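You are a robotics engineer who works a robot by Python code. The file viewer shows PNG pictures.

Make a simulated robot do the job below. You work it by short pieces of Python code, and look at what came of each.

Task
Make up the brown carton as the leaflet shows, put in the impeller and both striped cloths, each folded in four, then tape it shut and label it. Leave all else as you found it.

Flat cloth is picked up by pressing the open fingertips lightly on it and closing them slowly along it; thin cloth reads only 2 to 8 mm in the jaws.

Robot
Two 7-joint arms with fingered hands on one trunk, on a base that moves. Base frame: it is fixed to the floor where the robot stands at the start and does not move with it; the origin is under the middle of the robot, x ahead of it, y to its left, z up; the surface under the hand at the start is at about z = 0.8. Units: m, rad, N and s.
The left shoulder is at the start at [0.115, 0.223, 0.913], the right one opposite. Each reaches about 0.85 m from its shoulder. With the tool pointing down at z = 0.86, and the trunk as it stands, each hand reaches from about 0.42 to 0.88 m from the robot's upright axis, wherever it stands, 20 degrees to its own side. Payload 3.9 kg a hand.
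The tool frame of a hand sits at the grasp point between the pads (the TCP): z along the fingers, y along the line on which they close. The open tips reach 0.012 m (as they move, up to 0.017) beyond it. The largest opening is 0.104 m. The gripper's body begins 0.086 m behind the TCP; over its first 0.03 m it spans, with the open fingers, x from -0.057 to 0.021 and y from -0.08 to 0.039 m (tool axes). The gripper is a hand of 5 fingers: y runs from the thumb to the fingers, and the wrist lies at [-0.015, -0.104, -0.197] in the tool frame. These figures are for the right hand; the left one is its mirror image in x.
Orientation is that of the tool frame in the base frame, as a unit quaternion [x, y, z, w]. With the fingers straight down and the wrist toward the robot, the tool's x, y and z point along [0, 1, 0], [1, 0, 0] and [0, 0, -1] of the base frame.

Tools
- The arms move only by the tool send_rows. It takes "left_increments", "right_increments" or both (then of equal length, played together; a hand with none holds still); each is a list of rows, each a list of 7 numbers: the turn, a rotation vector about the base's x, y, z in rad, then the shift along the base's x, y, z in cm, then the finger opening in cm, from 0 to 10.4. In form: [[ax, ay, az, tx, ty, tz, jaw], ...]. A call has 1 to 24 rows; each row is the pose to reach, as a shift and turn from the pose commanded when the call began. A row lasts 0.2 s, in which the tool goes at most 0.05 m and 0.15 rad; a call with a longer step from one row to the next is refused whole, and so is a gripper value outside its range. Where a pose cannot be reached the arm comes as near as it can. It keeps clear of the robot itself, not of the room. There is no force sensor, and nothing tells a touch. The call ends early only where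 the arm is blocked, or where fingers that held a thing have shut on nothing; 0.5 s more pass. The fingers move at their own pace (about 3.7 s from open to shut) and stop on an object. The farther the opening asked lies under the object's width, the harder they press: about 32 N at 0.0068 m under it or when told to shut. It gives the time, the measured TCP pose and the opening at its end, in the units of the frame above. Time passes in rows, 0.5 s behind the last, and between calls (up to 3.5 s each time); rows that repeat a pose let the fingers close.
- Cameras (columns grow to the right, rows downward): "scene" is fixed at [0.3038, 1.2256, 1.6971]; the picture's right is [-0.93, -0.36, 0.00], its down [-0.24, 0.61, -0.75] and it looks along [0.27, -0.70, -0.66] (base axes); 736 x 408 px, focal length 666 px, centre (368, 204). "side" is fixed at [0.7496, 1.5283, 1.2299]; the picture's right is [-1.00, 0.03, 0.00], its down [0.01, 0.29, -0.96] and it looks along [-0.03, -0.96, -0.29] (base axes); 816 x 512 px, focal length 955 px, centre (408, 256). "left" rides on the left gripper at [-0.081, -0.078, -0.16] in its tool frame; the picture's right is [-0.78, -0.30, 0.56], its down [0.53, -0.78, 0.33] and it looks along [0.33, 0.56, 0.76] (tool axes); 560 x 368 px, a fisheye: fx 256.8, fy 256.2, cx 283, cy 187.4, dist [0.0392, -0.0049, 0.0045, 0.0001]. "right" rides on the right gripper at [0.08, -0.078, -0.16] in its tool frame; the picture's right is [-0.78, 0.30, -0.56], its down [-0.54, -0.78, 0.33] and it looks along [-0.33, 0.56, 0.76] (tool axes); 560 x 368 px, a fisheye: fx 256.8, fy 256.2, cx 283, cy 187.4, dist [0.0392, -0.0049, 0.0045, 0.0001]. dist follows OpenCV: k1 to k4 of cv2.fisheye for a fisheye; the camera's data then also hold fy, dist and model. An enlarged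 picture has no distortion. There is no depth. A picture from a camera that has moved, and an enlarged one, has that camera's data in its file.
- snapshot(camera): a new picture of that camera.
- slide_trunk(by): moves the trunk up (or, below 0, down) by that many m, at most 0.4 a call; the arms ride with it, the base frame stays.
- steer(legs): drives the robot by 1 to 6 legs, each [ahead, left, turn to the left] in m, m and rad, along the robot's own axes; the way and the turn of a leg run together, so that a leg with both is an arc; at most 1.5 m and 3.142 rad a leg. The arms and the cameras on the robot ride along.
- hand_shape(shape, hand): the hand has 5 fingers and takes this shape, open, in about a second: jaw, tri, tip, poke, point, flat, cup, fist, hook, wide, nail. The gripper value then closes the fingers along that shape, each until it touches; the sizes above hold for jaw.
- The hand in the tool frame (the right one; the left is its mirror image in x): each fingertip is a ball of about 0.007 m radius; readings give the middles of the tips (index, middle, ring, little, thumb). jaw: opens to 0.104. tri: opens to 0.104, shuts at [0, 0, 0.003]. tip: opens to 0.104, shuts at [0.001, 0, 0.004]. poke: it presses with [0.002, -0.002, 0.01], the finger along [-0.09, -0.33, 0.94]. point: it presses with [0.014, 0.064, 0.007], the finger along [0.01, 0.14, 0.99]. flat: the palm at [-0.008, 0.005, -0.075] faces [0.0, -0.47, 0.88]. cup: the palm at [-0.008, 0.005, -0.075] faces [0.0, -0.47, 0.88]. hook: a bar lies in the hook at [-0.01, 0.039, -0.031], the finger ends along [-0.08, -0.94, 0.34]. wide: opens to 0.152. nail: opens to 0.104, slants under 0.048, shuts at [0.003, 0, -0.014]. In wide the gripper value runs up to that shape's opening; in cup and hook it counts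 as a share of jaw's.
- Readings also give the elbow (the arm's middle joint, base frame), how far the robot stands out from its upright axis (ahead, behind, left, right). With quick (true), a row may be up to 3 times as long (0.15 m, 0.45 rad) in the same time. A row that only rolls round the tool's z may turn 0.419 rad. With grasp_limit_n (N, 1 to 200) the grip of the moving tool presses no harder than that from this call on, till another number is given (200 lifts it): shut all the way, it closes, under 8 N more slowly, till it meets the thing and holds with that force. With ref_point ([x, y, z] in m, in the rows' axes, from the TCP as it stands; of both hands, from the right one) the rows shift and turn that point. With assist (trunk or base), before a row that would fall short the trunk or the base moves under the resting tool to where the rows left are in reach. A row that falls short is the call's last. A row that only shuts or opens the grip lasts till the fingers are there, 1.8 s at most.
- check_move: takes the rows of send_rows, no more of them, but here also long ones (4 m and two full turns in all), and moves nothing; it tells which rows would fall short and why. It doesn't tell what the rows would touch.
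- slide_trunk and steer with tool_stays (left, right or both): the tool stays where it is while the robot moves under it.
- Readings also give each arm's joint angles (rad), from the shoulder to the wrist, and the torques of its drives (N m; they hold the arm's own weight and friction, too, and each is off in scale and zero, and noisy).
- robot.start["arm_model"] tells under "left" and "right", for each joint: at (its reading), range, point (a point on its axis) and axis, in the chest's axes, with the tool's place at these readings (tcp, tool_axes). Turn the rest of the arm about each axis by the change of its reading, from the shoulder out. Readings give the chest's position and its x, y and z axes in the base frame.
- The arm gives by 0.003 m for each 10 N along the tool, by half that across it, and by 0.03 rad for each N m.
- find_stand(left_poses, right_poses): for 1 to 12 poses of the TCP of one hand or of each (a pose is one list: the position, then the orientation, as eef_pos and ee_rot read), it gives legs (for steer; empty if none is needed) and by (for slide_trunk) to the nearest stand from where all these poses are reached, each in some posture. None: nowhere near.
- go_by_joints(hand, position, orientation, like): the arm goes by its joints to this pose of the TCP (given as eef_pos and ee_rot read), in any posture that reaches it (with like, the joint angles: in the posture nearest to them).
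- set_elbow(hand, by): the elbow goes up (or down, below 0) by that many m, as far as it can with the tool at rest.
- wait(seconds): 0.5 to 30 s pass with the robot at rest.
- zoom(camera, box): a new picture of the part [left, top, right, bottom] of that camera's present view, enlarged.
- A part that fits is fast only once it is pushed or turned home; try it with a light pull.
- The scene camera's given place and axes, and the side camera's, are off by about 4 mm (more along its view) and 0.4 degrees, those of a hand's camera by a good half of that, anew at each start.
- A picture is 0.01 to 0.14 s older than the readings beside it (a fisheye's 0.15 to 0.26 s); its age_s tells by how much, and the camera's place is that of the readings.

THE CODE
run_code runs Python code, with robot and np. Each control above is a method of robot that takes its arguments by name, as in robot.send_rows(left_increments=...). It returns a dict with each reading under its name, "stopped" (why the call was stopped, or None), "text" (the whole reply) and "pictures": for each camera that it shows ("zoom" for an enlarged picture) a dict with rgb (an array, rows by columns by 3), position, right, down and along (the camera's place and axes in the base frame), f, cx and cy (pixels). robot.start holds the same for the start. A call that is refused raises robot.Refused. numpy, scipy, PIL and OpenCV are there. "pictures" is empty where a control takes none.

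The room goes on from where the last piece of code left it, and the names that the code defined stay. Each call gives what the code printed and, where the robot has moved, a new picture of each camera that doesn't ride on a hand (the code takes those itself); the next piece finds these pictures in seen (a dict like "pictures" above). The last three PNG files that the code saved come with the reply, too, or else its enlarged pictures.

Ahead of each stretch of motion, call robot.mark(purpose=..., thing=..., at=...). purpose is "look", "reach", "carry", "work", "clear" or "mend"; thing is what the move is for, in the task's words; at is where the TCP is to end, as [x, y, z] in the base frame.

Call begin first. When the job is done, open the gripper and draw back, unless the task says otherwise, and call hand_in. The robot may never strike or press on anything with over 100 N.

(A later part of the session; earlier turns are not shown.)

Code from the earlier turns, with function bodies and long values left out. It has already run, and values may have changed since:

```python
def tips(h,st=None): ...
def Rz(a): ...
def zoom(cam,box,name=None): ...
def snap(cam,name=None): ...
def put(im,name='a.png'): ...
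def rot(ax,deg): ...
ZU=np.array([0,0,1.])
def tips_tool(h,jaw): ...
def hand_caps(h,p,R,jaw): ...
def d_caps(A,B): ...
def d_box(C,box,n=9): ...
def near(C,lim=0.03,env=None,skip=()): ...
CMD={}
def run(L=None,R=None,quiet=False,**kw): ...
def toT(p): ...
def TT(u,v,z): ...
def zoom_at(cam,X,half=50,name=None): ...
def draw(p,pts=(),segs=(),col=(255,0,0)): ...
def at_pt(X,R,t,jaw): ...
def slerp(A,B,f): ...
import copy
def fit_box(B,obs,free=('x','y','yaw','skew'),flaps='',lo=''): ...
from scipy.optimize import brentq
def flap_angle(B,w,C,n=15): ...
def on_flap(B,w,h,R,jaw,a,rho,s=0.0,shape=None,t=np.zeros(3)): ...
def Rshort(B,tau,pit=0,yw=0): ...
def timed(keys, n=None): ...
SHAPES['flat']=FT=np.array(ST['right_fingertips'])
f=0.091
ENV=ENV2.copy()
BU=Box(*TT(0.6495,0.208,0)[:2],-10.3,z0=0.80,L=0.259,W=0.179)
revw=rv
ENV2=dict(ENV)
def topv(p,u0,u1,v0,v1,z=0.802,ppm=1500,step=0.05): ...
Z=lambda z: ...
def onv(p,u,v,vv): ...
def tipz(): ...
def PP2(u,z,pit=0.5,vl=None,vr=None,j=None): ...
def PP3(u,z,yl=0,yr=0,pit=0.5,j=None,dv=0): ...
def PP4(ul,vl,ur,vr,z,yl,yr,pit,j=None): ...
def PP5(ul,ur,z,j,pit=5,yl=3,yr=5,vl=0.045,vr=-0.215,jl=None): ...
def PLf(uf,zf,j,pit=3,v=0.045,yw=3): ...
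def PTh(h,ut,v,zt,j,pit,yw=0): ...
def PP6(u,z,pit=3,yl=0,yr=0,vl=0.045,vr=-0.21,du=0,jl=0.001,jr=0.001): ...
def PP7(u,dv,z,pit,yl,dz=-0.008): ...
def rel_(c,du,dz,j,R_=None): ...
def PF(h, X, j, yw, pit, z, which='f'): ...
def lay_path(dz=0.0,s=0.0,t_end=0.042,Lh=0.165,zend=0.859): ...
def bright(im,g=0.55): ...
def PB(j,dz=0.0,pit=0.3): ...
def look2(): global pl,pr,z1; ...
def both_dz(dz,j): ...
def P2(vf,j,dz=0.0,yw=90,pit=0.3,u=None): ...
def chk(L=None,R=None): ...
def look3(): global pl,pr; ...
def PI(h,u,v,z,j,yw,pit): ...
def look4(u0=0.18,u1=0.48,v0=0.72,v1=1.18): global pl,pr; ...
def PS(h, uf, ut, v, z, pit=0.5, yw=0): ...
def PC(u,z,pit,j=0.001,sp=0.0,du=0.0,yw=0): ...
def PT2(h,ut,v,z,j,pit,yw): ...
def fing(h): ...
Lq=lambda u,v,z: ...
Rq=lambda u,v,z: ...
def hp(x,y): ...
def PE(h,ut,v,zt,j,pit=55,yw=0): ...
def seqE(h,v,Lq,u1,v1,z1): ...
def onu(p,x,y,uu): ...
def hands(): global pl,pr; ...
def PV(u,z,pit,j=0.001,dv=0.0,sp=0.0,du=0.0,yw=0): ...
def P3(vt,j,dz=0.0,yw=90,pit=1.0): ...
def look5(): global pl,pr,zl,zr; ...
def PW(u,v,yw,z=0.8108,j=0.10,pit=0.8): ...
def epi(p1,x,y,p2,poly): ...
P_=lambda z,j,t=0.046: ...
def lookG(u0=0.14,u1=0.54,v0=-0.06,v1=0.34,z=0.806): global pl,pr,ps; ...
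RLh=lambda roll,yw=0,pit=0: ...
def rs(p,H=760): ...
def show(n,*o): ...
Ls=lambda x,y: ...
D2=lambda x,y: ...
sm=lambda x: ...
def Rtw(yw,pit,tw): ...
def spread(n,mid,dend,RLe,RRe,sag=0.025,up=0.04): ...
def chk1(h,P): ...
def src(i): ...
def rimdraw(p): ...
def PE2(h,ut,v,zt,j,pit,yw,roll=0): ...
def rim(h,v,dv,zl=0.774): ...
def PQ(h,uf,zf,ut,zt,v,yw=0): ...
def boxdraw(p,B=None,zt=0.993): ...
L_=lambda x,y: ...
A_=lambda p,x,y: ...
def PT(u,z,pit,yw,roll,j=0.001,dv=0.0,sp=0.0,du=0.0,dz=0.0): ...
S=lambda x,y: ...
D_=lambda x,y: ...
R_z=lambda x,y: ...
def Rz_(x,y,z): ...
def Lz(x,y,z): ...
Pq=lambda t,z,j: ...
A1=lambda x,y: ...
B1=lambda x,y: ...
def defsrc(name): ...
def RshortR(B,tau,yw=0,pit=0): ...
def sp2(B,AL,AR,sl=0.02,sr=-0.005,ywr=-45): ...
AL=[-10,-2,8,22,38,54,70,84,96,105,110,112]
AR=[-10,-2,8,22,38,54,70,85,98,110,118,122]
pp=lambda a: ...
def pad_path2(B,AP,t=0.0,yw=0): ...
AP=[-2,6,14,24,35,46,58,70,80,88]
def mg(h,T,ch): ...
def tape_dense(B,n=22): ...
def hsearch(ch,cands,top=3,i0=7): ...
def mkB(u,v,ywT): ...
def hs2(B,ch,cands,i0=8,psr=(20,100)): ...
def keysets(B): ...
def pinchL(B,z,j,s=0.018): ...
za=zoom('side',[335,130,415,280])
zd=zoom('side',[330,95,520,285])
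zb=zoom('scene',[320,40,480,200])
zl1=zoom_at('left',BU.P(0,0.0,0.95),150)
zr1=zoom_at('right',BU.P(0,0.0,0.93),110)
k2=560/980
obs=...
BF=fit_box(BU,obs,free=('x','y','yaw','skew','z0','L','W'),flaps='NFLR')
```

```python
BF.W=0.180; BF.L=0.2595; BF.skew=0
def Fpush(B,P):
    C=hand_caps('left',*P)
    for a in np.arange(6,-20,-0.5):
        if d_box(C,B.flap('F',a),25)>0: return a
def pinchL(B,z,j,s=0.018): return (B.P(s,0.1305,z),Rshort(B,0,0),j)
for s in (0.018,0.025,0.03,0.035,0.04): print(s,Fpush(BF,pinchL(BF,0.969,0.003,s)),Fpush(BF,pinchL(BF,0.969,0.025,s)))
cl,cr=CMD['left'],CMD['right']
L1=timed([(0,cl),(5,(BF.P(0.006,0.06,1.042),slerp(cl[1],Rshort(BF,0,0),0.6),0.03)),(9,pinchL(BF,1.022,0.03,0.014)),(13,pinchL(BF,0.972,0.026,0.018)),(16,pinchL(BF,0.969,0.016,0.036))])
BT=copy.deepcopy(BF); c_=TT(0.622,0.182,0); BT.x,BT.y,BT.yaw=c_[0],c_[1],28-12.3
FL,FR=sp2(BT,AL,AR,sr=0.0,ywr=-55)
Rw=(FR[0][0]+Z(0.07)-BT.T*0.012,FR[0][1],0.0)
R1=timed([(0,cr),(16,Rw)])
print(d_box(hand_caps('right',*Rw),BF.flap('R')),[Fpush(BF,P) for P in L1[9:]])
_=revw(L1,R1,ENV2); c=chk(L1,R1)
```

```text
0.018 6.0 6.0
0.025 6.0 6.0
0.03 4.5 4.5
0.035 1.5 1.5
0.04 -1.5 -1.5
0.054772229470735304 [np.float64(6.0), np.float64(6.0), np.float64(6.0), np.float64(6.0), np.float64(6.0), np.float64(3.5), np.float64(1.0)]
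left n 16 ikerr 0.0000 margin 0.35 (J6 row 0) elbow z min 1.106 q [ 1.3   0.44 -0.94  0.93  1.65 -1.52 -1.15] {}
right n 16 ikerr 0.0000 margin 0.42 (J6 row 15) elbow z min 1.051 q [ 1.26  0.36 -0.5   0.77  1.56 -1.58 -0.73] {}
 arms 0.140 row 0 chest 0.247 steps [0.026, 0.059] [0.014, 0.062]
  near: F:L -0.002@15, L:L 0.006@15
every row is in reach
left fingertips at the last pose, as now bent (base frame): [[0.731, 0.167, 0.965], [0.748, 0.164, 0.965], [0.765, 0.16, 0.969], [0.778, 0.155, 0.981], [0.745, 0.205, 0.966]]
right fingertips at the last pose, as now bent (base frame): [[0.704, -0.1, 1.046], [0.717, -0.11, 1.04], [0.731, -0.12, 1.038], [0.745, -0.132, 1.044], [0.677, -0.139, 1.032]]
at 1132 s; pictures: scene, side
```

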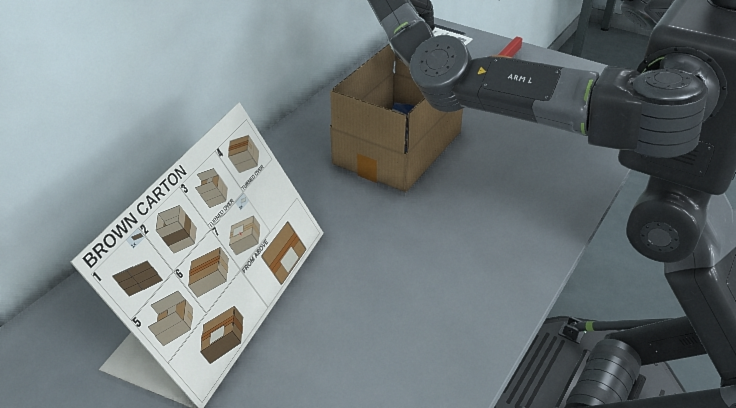

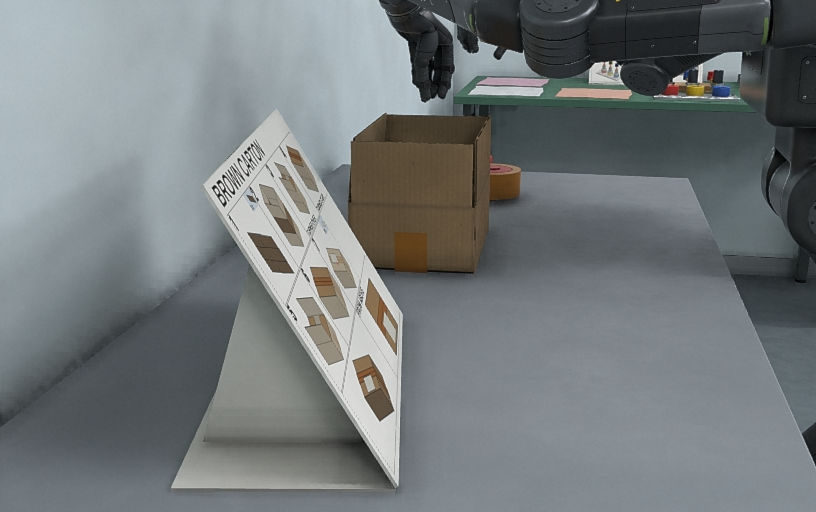

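```python
L1=timed([(0,cl),(5,(BF.P(0.006,0.06,1.042),slerp(cl[1],Rshort(BF,0,0),0.6),0.03)),(9,pinchL(BF,1.022,0.03,0.014)),(13,pinchL(BF,0.972,0.026,0.018)),(16,pinchL(BF,0.969,0.016,0.041))])
robot.mark(purpose='reach',thing='brown carton',at=L1[-1][0].tolist())
try: run(L1,R1)
except RuntimeError as e: print('stop',e)
print(BF.inv(tips('left')).round(4).tolist())
zd=zoom('side',[330,95,520,285]); zr1=zoom_at('right',BF.P(0.05,0.0,0.98),100)
put(np.hstack([rs(zd,700),rs(zr1,700)]),'z1.png')
```

```text
left p [0.7458 0.1842 0.9688] err mm [-0.7  0.2 -0.2] deg [ 0.1 -0.2 -0.2] w 0.0172 q [1.293, 0.433, -0.929, 0.925, 1.627, -1.525, -1.152]
right p [ 0.6939 -0.1226  1.041 ] err mm [ 0.3 -0.2 -0.2] deg [-0.  -0.1 -0.1] w 0.0 q [1.243, 0.356, -0.463, 0.798, 1.532, -1.599, -0.726]
[[0.0346, 0.1149, 0.9639], [0.0511, 0.1153, 0.9652], [0.0677, 0.1152, 0.9689], [0.0831, 0.1134, 0.9807], [0.0403, 0.1473, 0.966]]
at 1136 s; pictures: scene, side, z1.png
```

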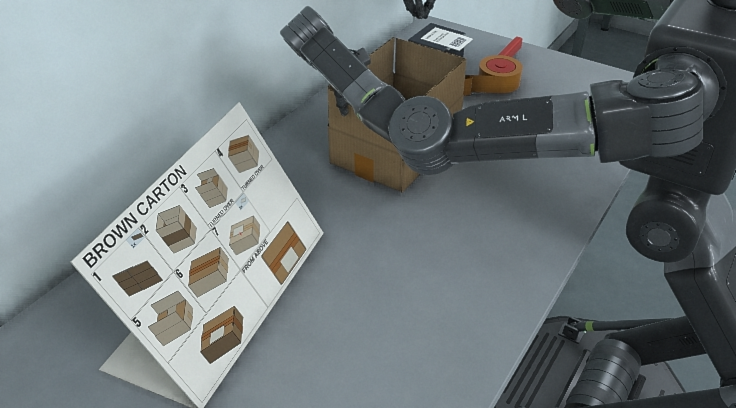

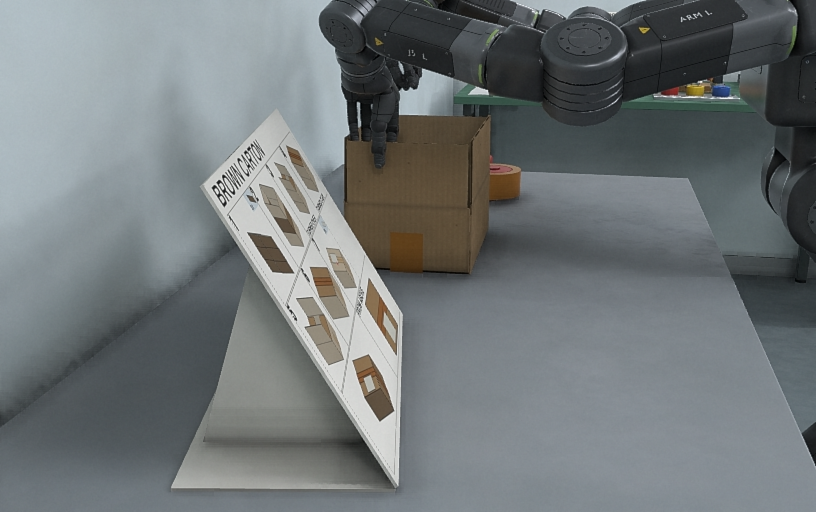

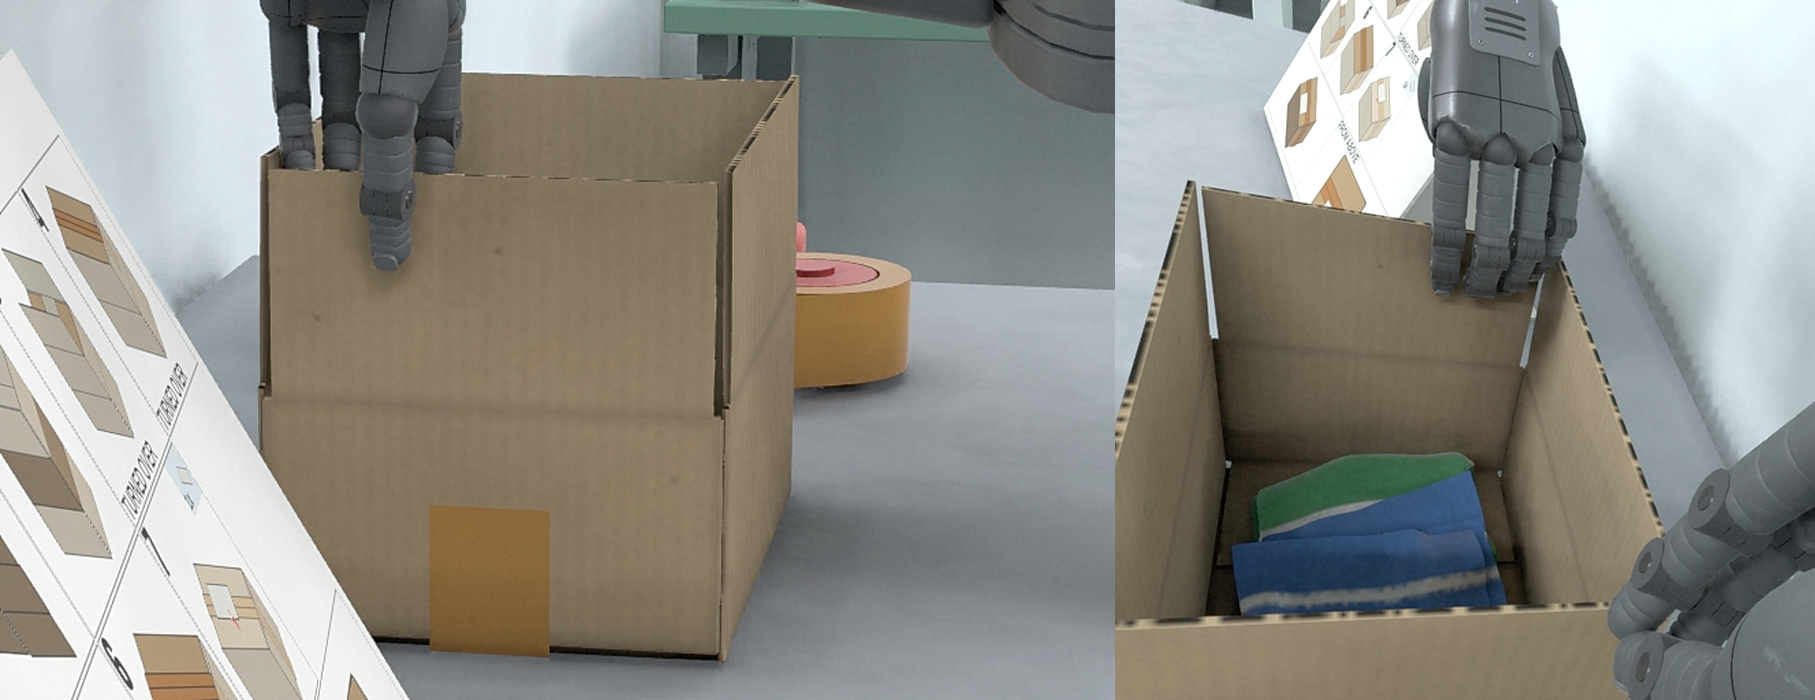

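```python
def Bmix2(A_,B_,x,tp=-0.06):
    b=copy.deepcopy(A_); b.yaw=A_.yaw+(B_.yaw-A_.yaw)*x; pv=A_.P(0,tp,0)*(1-x)+B_.P(0,tp,0)*x; c_=pv-b.T*tp; b.x,b.y=c_[0],c_[1]; return b
def pinchR(B,roll,j,s=0.036,t=0.1305,z=0.9655,tau=0):
    R_=rot(B.T,roll)@Rshort(B,tau,0); return at_pt(B.P(s,t,z),R_,np.array([0.004,0,0.003]),j)
BF2=Bmix2(BF,BF,0); BF2.yaw-=1.0; c_=BF.P(0.003,0,0); BF2.x,BF2.y=c_[0],c_[1]
P0=CMD['left']; s0=BF2.inv(P0[0]+P0[1]@np.array([0.004,0,0.003])); print(s0, (rot(BF.T,14)@Rshort(BF,0,0))[:,2]@BF.S)
print('pivot move',toT(BT.P(0,-0.06,0))-toT(BF2.P(0,-0.06,0)))
xs=np.linspace(0,1,15)[1:]; xs=xs*xs*(3-2*xs)*0.6+xs*0.4
L2=[(P0[0],P0[1],0.0)]*2+[pinchR(Bmix2(BF2,BT,x),13*min(1,x*1.3),0.0,s=s0[0],t=s0[1],z=s0[2]) for x in xs]
print(Fpush(BF2,(P0[0],P0[1],0.003)),Fpush(BT,(L2[-1][0],L2[-1][1],0.003)))
_=revw(L2,None,ENV); c=chk1('left',L2); print(c)
print(min(d_box(hand_caps('right',*CMD['right']),Bmix2(BF2,BT,x).flap(w)) for x in xs for w in 'RNF'))
```

```text
[0.0397 0.1312 0.966 ] -0.24192189559966773
pivot move [-0.0056 -0.0184  0.    ]
1.0 -4.5
left n 16 ikerr 0.0000 margin 0.47 (J6 row 2) elbow z min 1.077 q [ 1.09  0.69 -0.9   1.55  1.59 -1.34 -0.32] {}
 arms 0.244 row 0 chest 0.310 steps [0.009, 0.052] None
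  table [('L', 0.156, 12), ('R', 0.226, 0)]
  near: 
every row is in reach
0.05152389853568082
at 1136 s; pictures: scene, side
```

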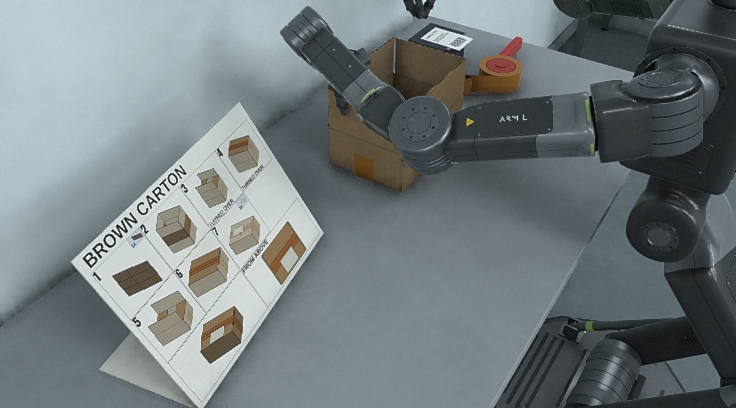

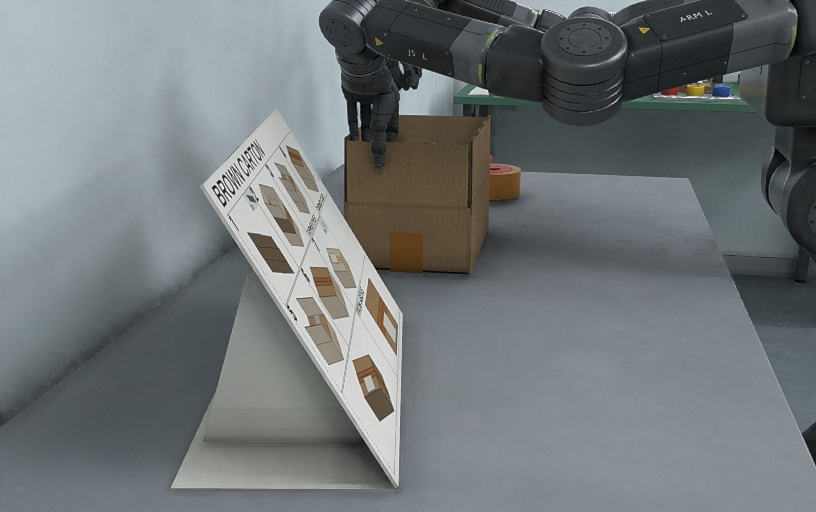

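```python
robot.mark(purpose='carry',thing='brown carton',at=L2[-1][0].tolist())
try: run(L2,None,grasp_limit_n=10)
except RuntimeError as e: print('stop',e)
print(BT.inv(tips('left')).round(4).tolist())
zd=zoom('side',[345,90,555,290]); zr1=zoom_at('right',BT.P(0.02,0.0,0.95),120); zb=zoom('scene',[330,30,520,210])
put(rs(zd,1024),'z1.png'); put(rs(zr1,980),'z2.png'); put(rs(zb,816),'z3.png')
```

```text
left p [0.6453 0.1817 0.9695] err mm [-0.8  0.2 -0.3] deg [-0.  -0.5 -0.2] w 0.0 q [1.091, 0.7, -0.904, 1.571, 1.588, -1.33, -0.314]
right p [ 0.6934 -0.1227  1.0414] err mm [-0.2 -0.3  0.2] deg [-0.  -0.1 -0.1] w 0.0 q [1.244, 0.356, -0.463, 0.798, 1.532, -1.6, -0.726]
[[0.0293, 0.1247, 0.9664], [0.0454, 0.1238, 0.9624], [0.0616, 0.1259, 0.964], [0.0791, 0.1255, 0.9721], [0.0349, 0.1398, 0.9666]]
at 1140 s; pictures: scene, side, z1.png, z2.png, z3.png
```

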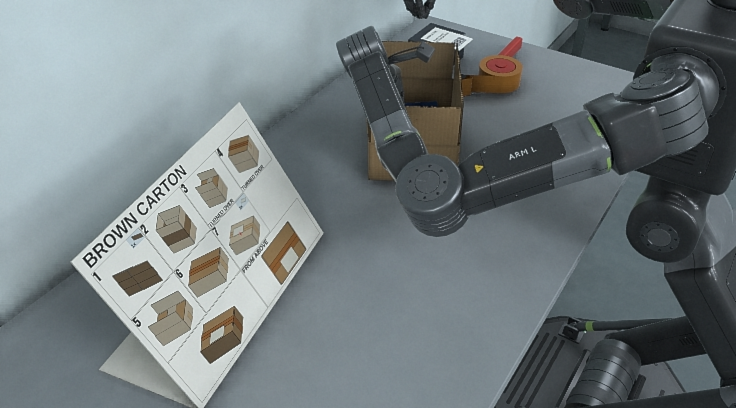

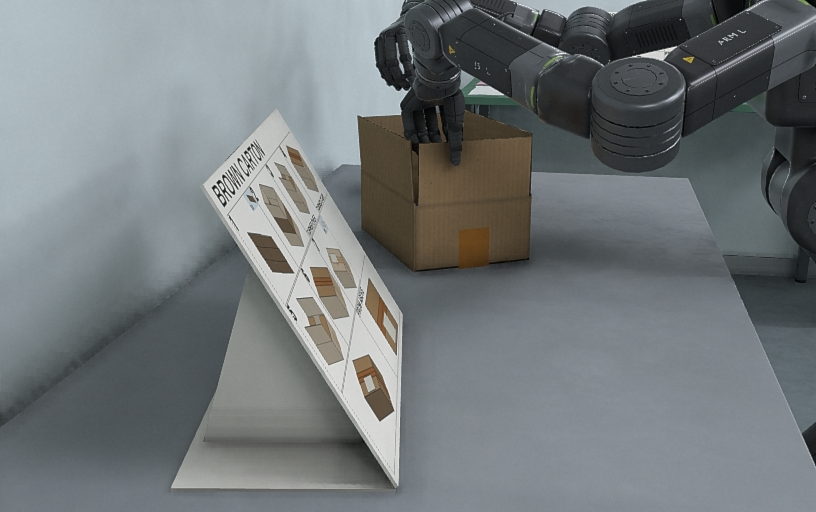

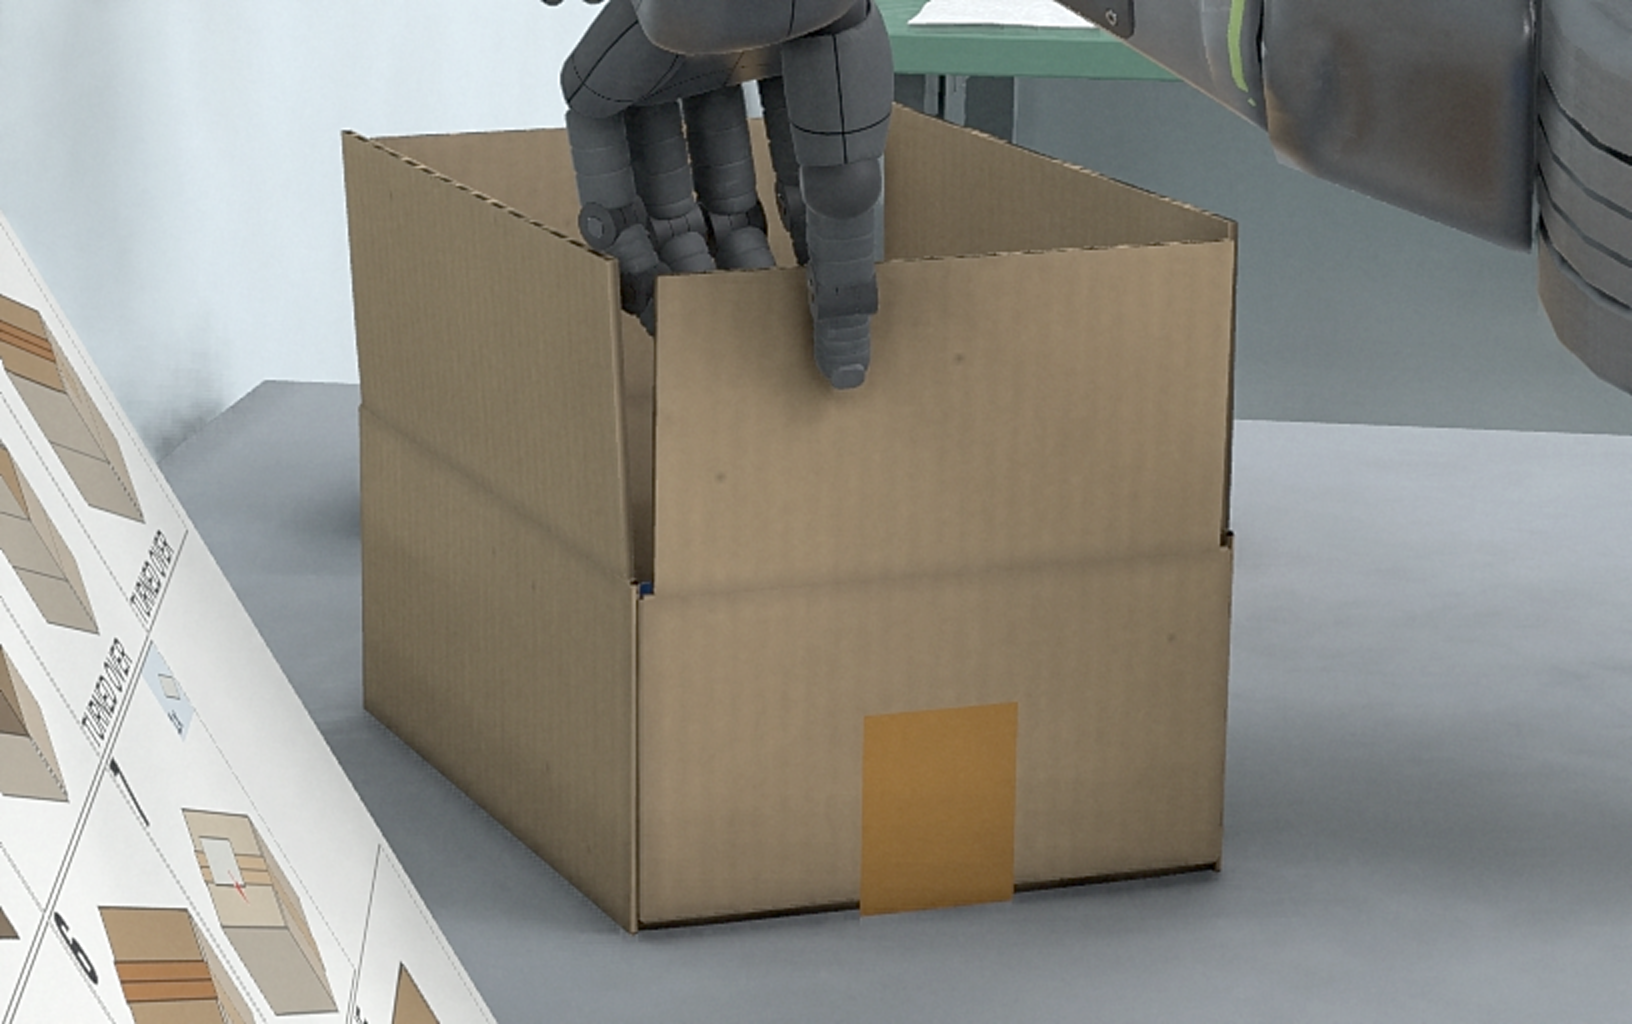

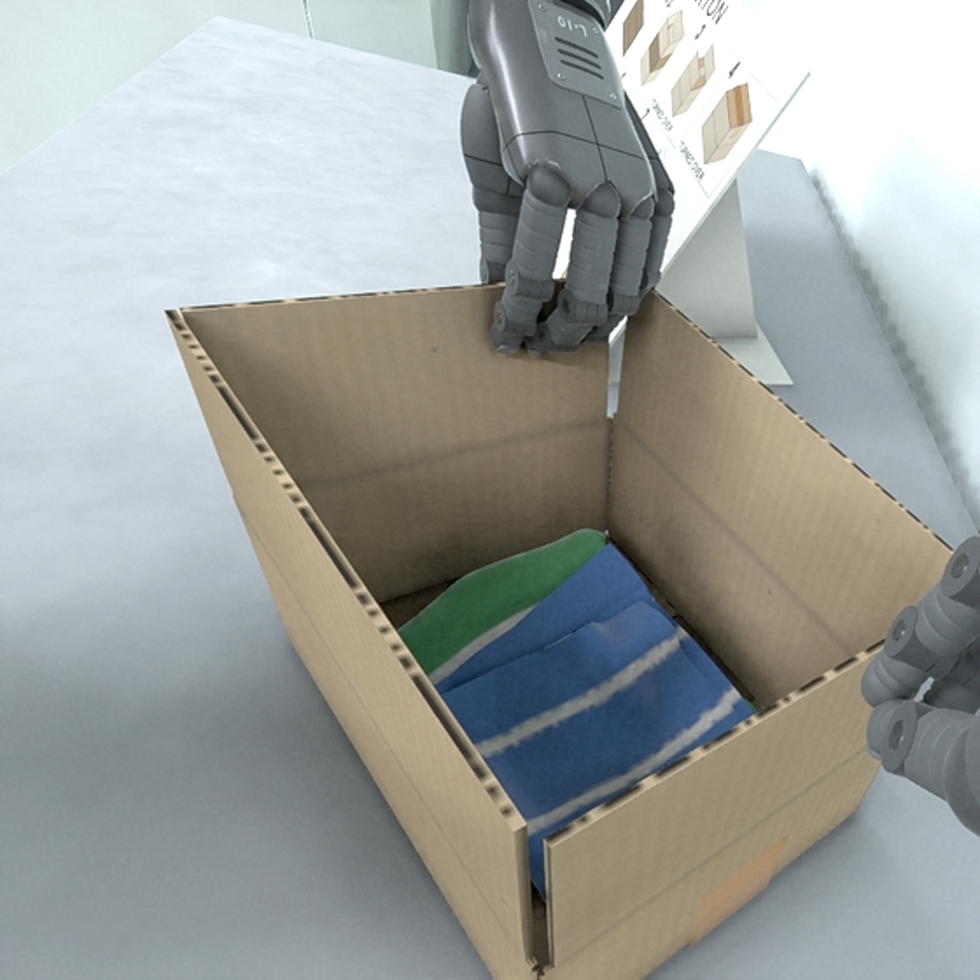

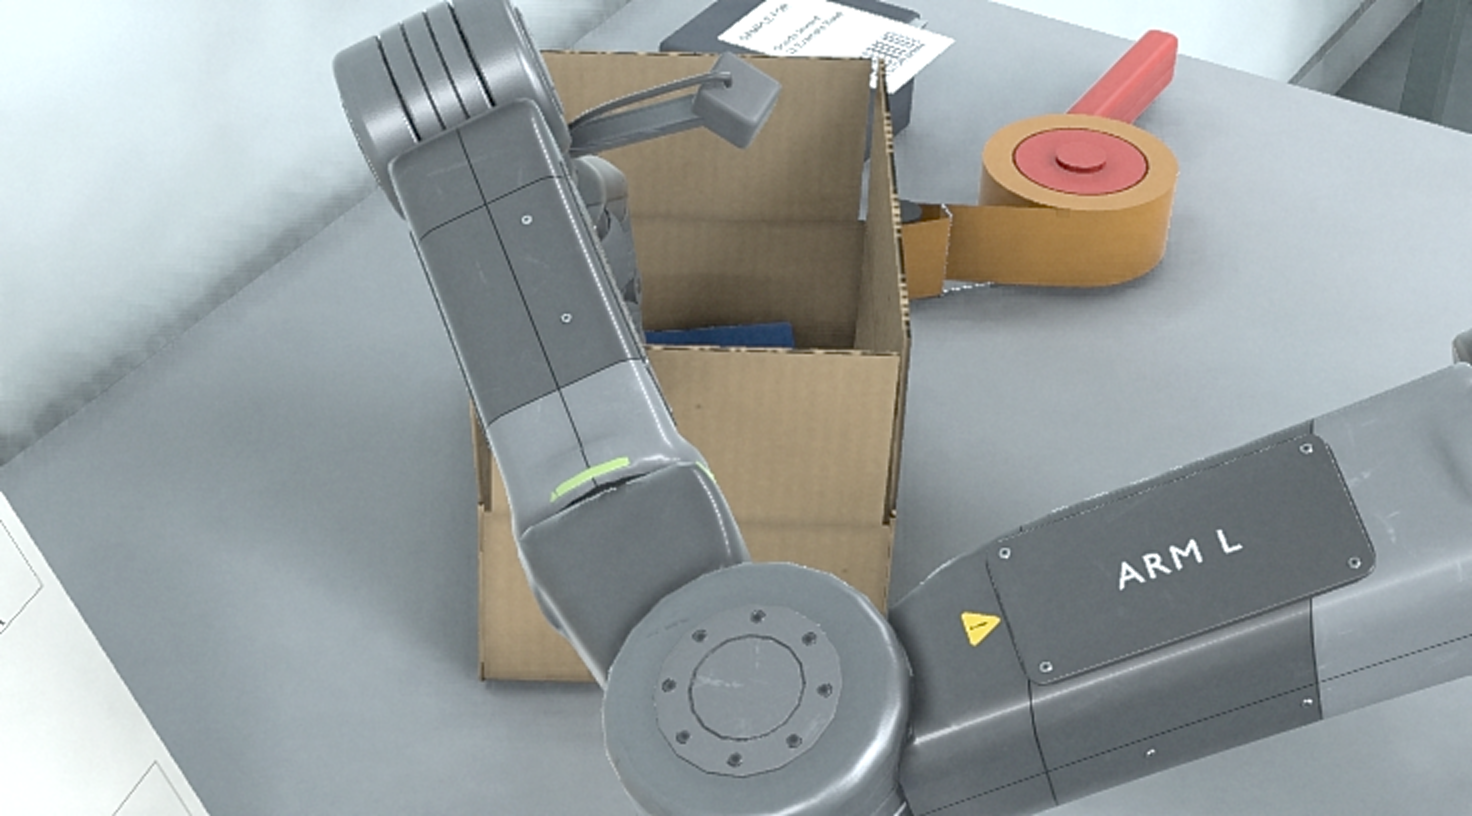

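```python
obs=[(zd,x/2,y/2,*r) for x,y,*r in ((347,131,'F',1,1,f),(613,259,'F',1,0,f),(658,278,'L',1,1,f),(1232,240,'L',1,0,f),(1233,221,'N',1,0,f),(634,583,'F',1,0,0),(1231,534,'N',1,0,0),(652,594,'L',1,1,0),(1222,545,'L',1,0,0),(635,932,'F',-1,0,0),(1219,870,'N',-1,0,0),(364,708,'F',-1,1,0),(361,405,'F',1,1,0))]
obs+=[(zr1,x*k2,y*k2,*r) for x,y,*r in ((171,311,'N',1,0,f),(185,311,'L',1,0,f),(518,824,'N',1,1,f),(549,840,'R',1,0,f),(536,965,'N',1,1,0),(616,414,'F',1,0,0),(234,495,'N',1,0,0))]
obs+=[(zb,x/2,y/2,*r) for x,y,*r in ((870,60,'R',1,0,f),(878,60,'N',1,1,f),(898,353,'L',1,0,f),(906,336,'N',1,0,f),(482,682,'F',-1,0,0),(481,508,'F',1,0,0),(893,515,'N',1,0,0))]
B1=fit_box(BT,obs,free=('x','y','yaw'),flaps='NFLR')
print(B1.inv(tips('left')).round(4).tolist())
```

```text
res mm [0.7 1.9 1.1 0.5 1.6 2.7 2.1 0.8 1.9 2.1 2.3 4.4 4.1 3.1 1.4 3.9 0.2 4.1 0.2 9.5 2.  2.3 1.4 3.4 2.7 3.3 1.7]
Box T[0.6292 0.1848] yaw 18.0 skew 0.0 z0 0.8012 L 0.2595 W 0.1800 up {'N': -0.2, 'F': -5.1, 'L': -1.8, 'R': -1.5} lo {'N': 0.0, 'F': 0.0, 'L': 0.0, 'R': 0.0}
[[0.0266, 0.1247, 0.9664], [0.0426, 0.1231, 0.9624], [0.0588, 0.1246, 0.964], [0.0764, 0.1235, 0.9721], [0.0328, 0.1396, 0.9666]]
at 1140 s; pictures: none, as the robot has not moved
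```

```python
def thumbL(B,a,rho,s,tau,yw,roll,jaw):
    R_=Rz(yw)@rot(B.T,roll)@Rshort(B,tau,0); A,Bb,e,nn=B.wall('L'); H=B.pt('L',1,0.5,0)+B.S*s; tp=tips_tool('left',jaw)[4]
    P=lambda psi:(H+rho*(nn*np.sin(np.radians(psi))+ZU*np.cos(np.radians(psi)))-R_@tp,R_,jaw)
    g=lambda psi: flap_angle(B,'L',hand_caps('left',*P(psi))[8:10])[0]-a
    return P(brentq(g,a-40,a+10,xtol=0.02))
def fingL(B,P,a): return round(float(d_box(hand_caps('left',*P)[:8],B.flap('L',a),25)),3)
KL=[(-1,0.067,0,0,13,0.0),(7,0.067,0,0,13,0.006),(15,0.069,2,-1,12,0.016),(26,0.072,8,-3,9,0.026),(40,0.073,15,-6,5,0.032),(55,0.073,20,-8,2,0.032),(70,0.073,22,-9,0,0.032),(84,0.073,22,-9,0,0.032),(96,0.073,21,-9,0,0.032),(106,0.073,20,-9,0,0.032),(112,0.073,20,-9,0,0.032)]
FL=[thumbL(B1,a,rho,0.032,tau,yw,ro,j) for a,rho,tau,yw,ro,j in KL]
AR2=[-10,2,12,24,38,54,70,86,100,113,122]
def rightR(B,a,ywr=-52,sr=0.0):
    x=np.clip(a/122,0,1); return on_flap(B,'R','right',RshortR(B,26-8*x,ywr),0.0,a,0.077-0.006*x,s=sr)
FR=[rightR(B1,a) for a in AR2]
print(B1.inv(FL[0][0]-CMD['left'][0]+B1.P(0,0,0)))
E_=B1.env('LRF')
for k,pl_,pr_,a in zip(KL,FL,FR,AR2):
    cl_=hand_caps('left',*pl_); cr_=hand_caps('right',*pr_)
    print(k[0],B1.inv(pl_[0]).round(3),'fing',fingL(B1,pl_,k[0]),'F',Fpush(B1,pl_),near(cl_,0.02,E_),'|',a,B1.inv(pr_[0]).round(3),flap_angle(B1,'R',cr_)[1::2],near(cr_,0.025,E_),round(d_box(cr_,B1.flap('F',2)),3),'d',round(d_caps(cl_,cr_),3))
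_=revw(FL,FR,ENV)
```

```text
[-0.0013  0.0015 -0.0005]
-1 [0.033 0.132 0.969] fing -0.004 F -2.0 {} | -10 [ 0.    -0.163  0.97 ] ('idx2', 0.091) {} 0.053 d 0.236
7 [0.033 0.12  0.97 ] fing 0.002 F -2.0 {} | 2 [ 0.    -0.146  0.975] ('idx2', 0.075) {} 0.042 d 0.205
15 [0.032 0.105 0.972] fing 0.011 F -0.5 {} | 12 [ 0.    -0.133  0.977] ('idx2', 0.076) {} 0.035 d 0.173
26 [0.032 0.087 0.974] fing 0.015 F 2.0 {} | 24 [ 0.    -0.116  0.975] ('idx2', 0.078) {} 0.03 d 0.137
40 [0.03  0.068 0.97 ] fing 0.017 F 5.0 {} | 38 [ 0.    -0.098  0.968] ('idx2', 0.079) {} 0.024 d 0.103
55 [0.029 0.055 0.96 ] fing 0.018 F 6.0 {} | 54 [ 0.    -0.08   0.955] ('idx2', 0.081) {} 0.023 d 0.075
70 [0.029 0.044 0.945] fing 0.02 F 6.0 {} | 70 [-0.    -0.066  0.937] ('mid2', 0.068) {} 0.023 d 0.053
84 [0.029 0.038 0.929] fing 0.024 F 5.0 {} | 86 [ 0.    -0.06   0.919] ('mid2', 0.068) {} 0.023 d 0.041
96 [0.029 0.036 0.913] fing 0.028 F 1.5 {} | 100 [ 0.    -0.058  0.905] ('ring2', 0.056) {'N': 0.023} 0.024 d 0.036
106 [0.029 0.036 0.9  ] fing 0.031 F -2.0 {} | 113 [-0.    -0.059  0.892] ('ring2', 0.056) {'N': 0.018} 0.024 d 0.035
112 [0.029 0.038 0.893] fing 0.033 F -3.5 {'wF': 0.016} | 122 [ 0.    -0.061  0.883] ('lit2', 0.041) {'N': 0.017} 0.025 d 0.039
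left n 11 ikerr 0.0000 margin 0.69 (J6 row 0) elbow z min 1.007 q [ 0.85  0.54 -0.86  1.47  1.51 -0.9  -0.72] {}
right n 11 ikerr 0.0000 margin 0.44 (J6 row 0) elbow z min 1.008 q [ 0.93  0.26 -0.6   1.04  1.38 -1.33 -0.78] {}
 arms 0.035 row 9 chest 0.298 steps [0.019, 0.145] [0.074, 0.09]
  near:
at 1140 s; pictures: none, as the robot has not moved
```

```python
def rightR(B,a,ywr=-50,sr=0.0):
    x=np.clip(a/122,0,1); return on_flap(B,'R','right',RshortR(B,26-16*x,ywr),0.0,a,0.077-0.004*x,s=sr)
KL=[(-1,0.067,0,0,13,0.0),(7,0.067,0,0,13,0.0),(15,0.069,2,-1,12,0.016),(26,0.072,8,-4,9,0.028),(40,0.073,15,-7,5,0.032),(55,0.073,20,-10,2,0.032),(70,0.073,23,-12,0,0.032),(84,0.073,24,-12,0,0.032),(96,0.073,24,-12,0,0.032),(106,0.073,23,-12,0,0.032),(112,0.073,22,-12,0,0.032)]
FL=[thumbL(B1,a,rho,0.032,tau,yw,ro,j) for a,rho,tau,yw,ro,j in KL]; FR=[rightR(B1,a) for a in AR2]
print([(flap_angle(B1,'R',hand_caps('right',*b_))[1::2],round(float(d_caps(hand_caps('left',*a_),hand_caps('right',*b_))),3),float(Fpush(B1,a_))) for a_,b_ in zip(FL[7:],FR[7:])])
cl,cr=CMD['left'],CMD['right']
Rk=[(0,cr),(3,(FR[0][0]+Z(0.035)-B1.T*0.006,FR[0][1],0.0)),(6,FR[0]),(8,FR[1]),(10,FR[2]),(13,FR[3]),(15,FR[4])]
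Lk=[(0,cl),(7,cl),(9,(FL[1][0]+B1.S*0.001,FL[1][1],0.0)),(10,(FL[1][0]*0.6+FL[2][0]*0.4,FL[1][1],0.012)),(11,FL[2]),(13,FL[3]),(15,FL[4])]
L1=timed(Lk); R1=timed(Rk)
print([round(float(d_box(hand_caps('right',*P),B1.flap('R'))),3) for P in R1[:7]])
_=revw(L1,R1,ENV); c=chk1('right',R1); print(c)
robot.mark(purpose='work',thing='carton short top flaps',at=FR[-1][0].tolist())
if 'every' in c:
    try: run(L1,R1)
    except RuntimeError as e: print('stop',e)
    b=copy.deepcopy(B1); b.up.update(L=40,R=38,F=1)
    zd=zoom('side',[345,90,555,290]); l=snap('left'); r=snap('right')
    put(rs({'rgb':draw(zd,segs=b.segs((1,)))},700),'z1.png'); put(np.hstack([rs({'rgb':draw(l,segs=b.segs((1,)))},600),rs({'rgb':draw(r,segs=b.segs((1,)))},600)]),'z2.png')
```

```text
[(('mid2', 0.07), 0.037, 6.0), (('ring2', 0.058), 0.032, -0.5), (('ring2', 0.058), 0.032, -5.5), (('ring2', 0.059), 0.034, -6.5)]
[0.045, 0.032, 0.022, 0.016, 0.015, 0.013, 0.005]
left n 15 ikerr 0.0000 margin 0.67 (J6 row 6) elbow z min 1.049 q [ 1.    0.62 -0.85  1.58  1.54 -1.09 -0.46] {}
right n 15 ikerr 0.0000 margin 0.37 (J4 row 4) elbow z min 1.053 q [ 1.09  0.28 -0.54  0.96  1.48 -1.49 -0.78] {}
 arms 0.100 row 14 chest 0.301 steps [0.011, 0.089] [0.016, 0.06]
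  near: 
every row is in reach
left p [0.6615 0.1223 0.9716] err mm [-0.1  1.5  1.1] deg [ 0.1 -0.   0.1] w 0.0368 q [1.0, 0.63, -0.846, 1.593, 1.536, -1.091, -0.45]
right p [ 0.6843 -0.048   0.9703] err mm [-0.  -1.5  1.4] deg [-0.   0.1 -0.3] w 0.0 q [1.077, 0.276, -0.503, 0.977, 1.449, -1.506, -0.766]
at 1144 s; pictures: scene, side, z1.png, z2.png
```

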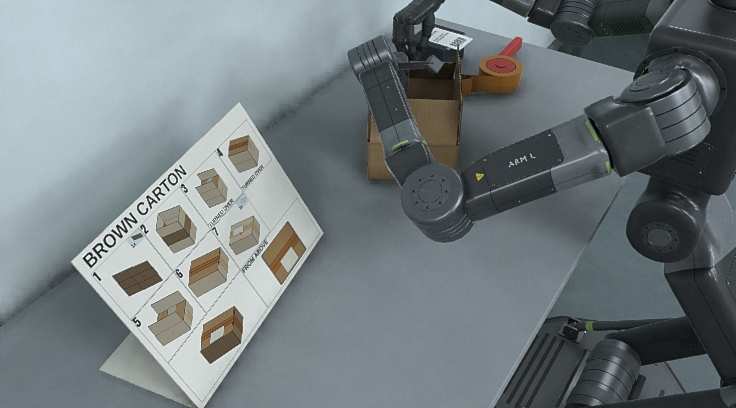

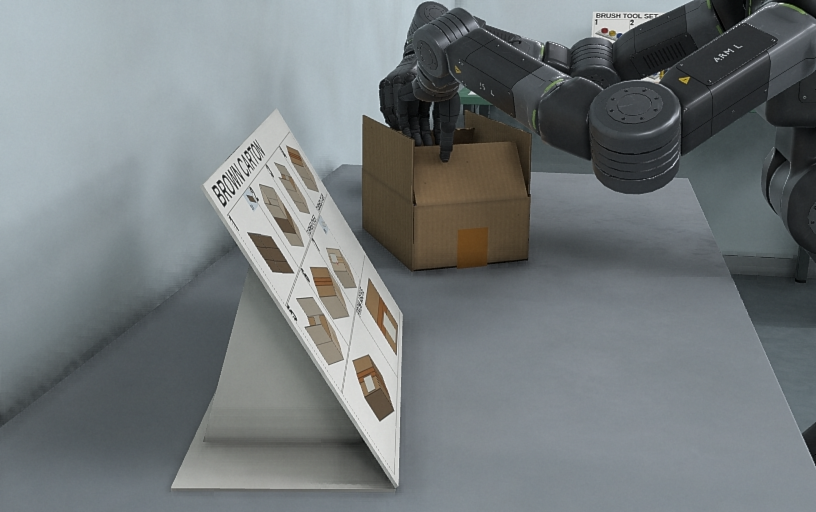

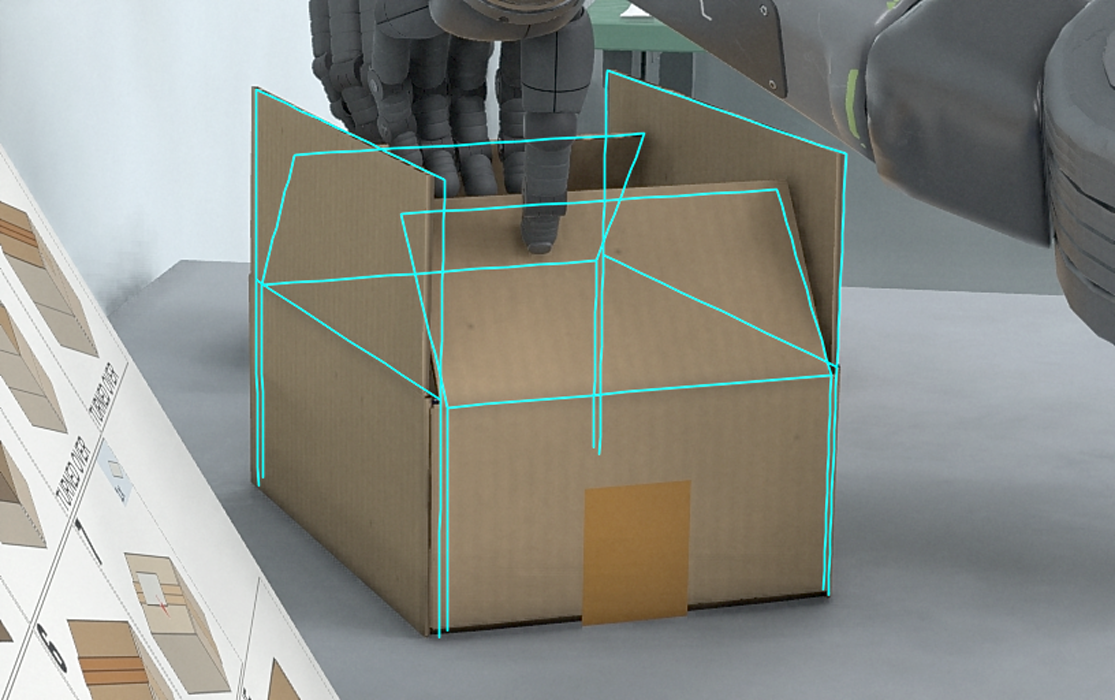

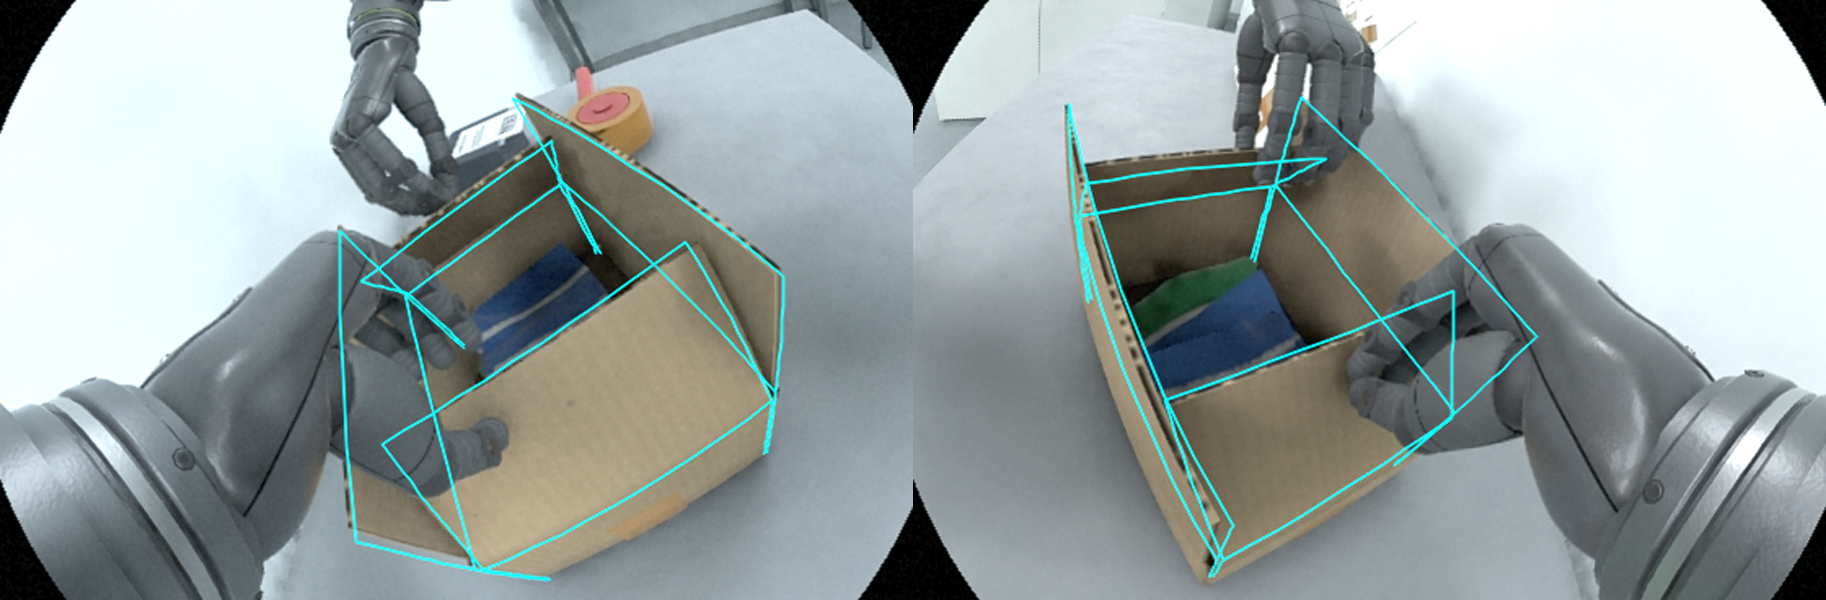

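```python
def thL(B,a,tau,yw,j,rho=0.073,s=0.032): return thumbL(B,a,rho,s,tau,yw,0,j)
FL[-1]=thL(B1,114,22,-10,0.032); FRe=rightR(B1,126)
PPn=pad_path2(B1,AP,t=-0.004,yw=-6)
PRE=(PPn[0][0]+Z(0.035)-B1.S*0.035,PPn[0][1],0.104)
print('pad start',B1.inv(PPn[0][0]).round(3),'tips',B1.inv(PPn[0][0]+FT@PPn[0][1].T).round(3).tolist())
print('PRE jaw clearance',near(hand_caps('right',*PRE),0.08,B1.env()),near(hand_caps('right',PRE[0],PRE[1],'flat'),0.08,B1.env()))
PRE=(PPn[0][0]+Z(0.045)-B1.S*0.05,PPn[0][1],0.08)
print('PRE jaw clearance',near(hand_caps('right',*PRE),0.08,B1.env()),near(hand_caps('right',PRE[0],PRE[1],0.104),0.08,B1.env()),B1.inv(PRE[0]))
cl,cr=CMD['left'],CMD['right']
Lk=[(0,cl),(2,FL[5]),(4,FL[6]),(6,FL[7]),(7.5,FL[8]),(9,FL[9]),(11,FL[10]),(12,FL[10]),(16,thL(B1,88,24,-10,0.034)),(20,thL(B1,76,26,-8,0.05)),(25,thL(B1,74,26,-6,0.078)),(30,thL(B1,74,26,-5,0.104))]
Rup=FR[6][1]
Rk=[(0,cr),(2,FR[5]),(4,FR[6]),(6,FR[7]),(7.5,FR[8]),(9,FR[9]),(11,FRe),(12,FRe),(15,FR[7]),(18,(B1.P(-0.002,-0.078,0.97),Rup,0.0)),(21,(B1.P(-0.02,-0.085,1.03),slerp(Rup,PRE[1],0.12),0.015)),(25,(B1.P(-0.10,-0.06,1.055),slerp(Rup,PRE[1],0.45),0.04)),(29,(B1.P(-0.195,-0.025,1.03),slerp(Rup,PRE[1],0.8),0.06)),(33,PRE)]
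L1=timed(Lk,33); R1=timed(Rk)
b=copy.deepcopy(B1); b.up.update(L=75,R=60,F=1)
_=revw(L1,R1,{**ENV,**b.env('LR')})
print([round(float(d_box(hand_caps('right',*P),b.flap('N'))),3) for P in R1[15:]])
print([round(float(d_box(hand_caps('left',*P),b.flap('R'))),3) for P in L1[15:]])
print([round(float(d_caps(hand_caps('left',*P),hand_caps('right',*Q_))),3) for P,Q_ in zip(L1[12:],R1[12:])])
```

```text
pad start [-0.113  0.01   0.908] tips [[-0.081, 0.019, 1.0], [-0.074, -0.005, 1.008], [-0.086, -0.026, 1.003], [-0.109, -0.046, 0.993], [-0.12, 0.052, 0.981]]
PRE jaw clearance {'wN': 0.078, 'N': 0.015} {'N': 0.04}
PRE jaw clearance {'N': 0.036} {'N': 0.031} [-0.1632  0.0098  0.9534]
left n 33 ikerr 0.0000 margin 0.92 (J2 row 32) elbow z min 1.001 q [ 0.89  0.52 -0.81  1.55  1.44 -0.86 -0.55] {}
right n 33 ikerr 0.0000 margin -0.06 (J4 row 28) elbow z min 0.887 q [-0.36  0.2  -0.29  2.34  0.29 -0.26 -0.21] {}
 arms 0.032 row 8 chest 0.052 steps [0.011, 0.067] [0.034, 0.117]
  near: N:R 0.013@10, wF:L 0.016@10, wF:R 0.028@10, F:L -0.008@9, F:R 0.024@1, wR:R 0.032@10
[0.046, 0.058, 0.059, 0.062, 0.06, 0.056, 0.048, 0.039, 0.037, 0.045, 0.062, 0.073, 0.085, 0.089, 0.077, 0.057, 0.042, 0.036]
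[0.05, 0.049, 0.048, 0.047, 0.045, 0.043, 0.039, 0.036, 0.032, 0.029, 0.027, 0.025, 0.025, 0.025, 0.025, 0.025, 0.025, 0.025]
[0.036, 0.034, 0.032, 0.036, 0.044, 0.053, 0.061, 0.067, 0.068, 0.068, 0.074, 0.085, 0.099, 0.117, 0.142, 0.164, 0.172, 0.165, 0.154, 0.147, 0.142]
at 1144 s; pictures: none, as the robot has not moved
```

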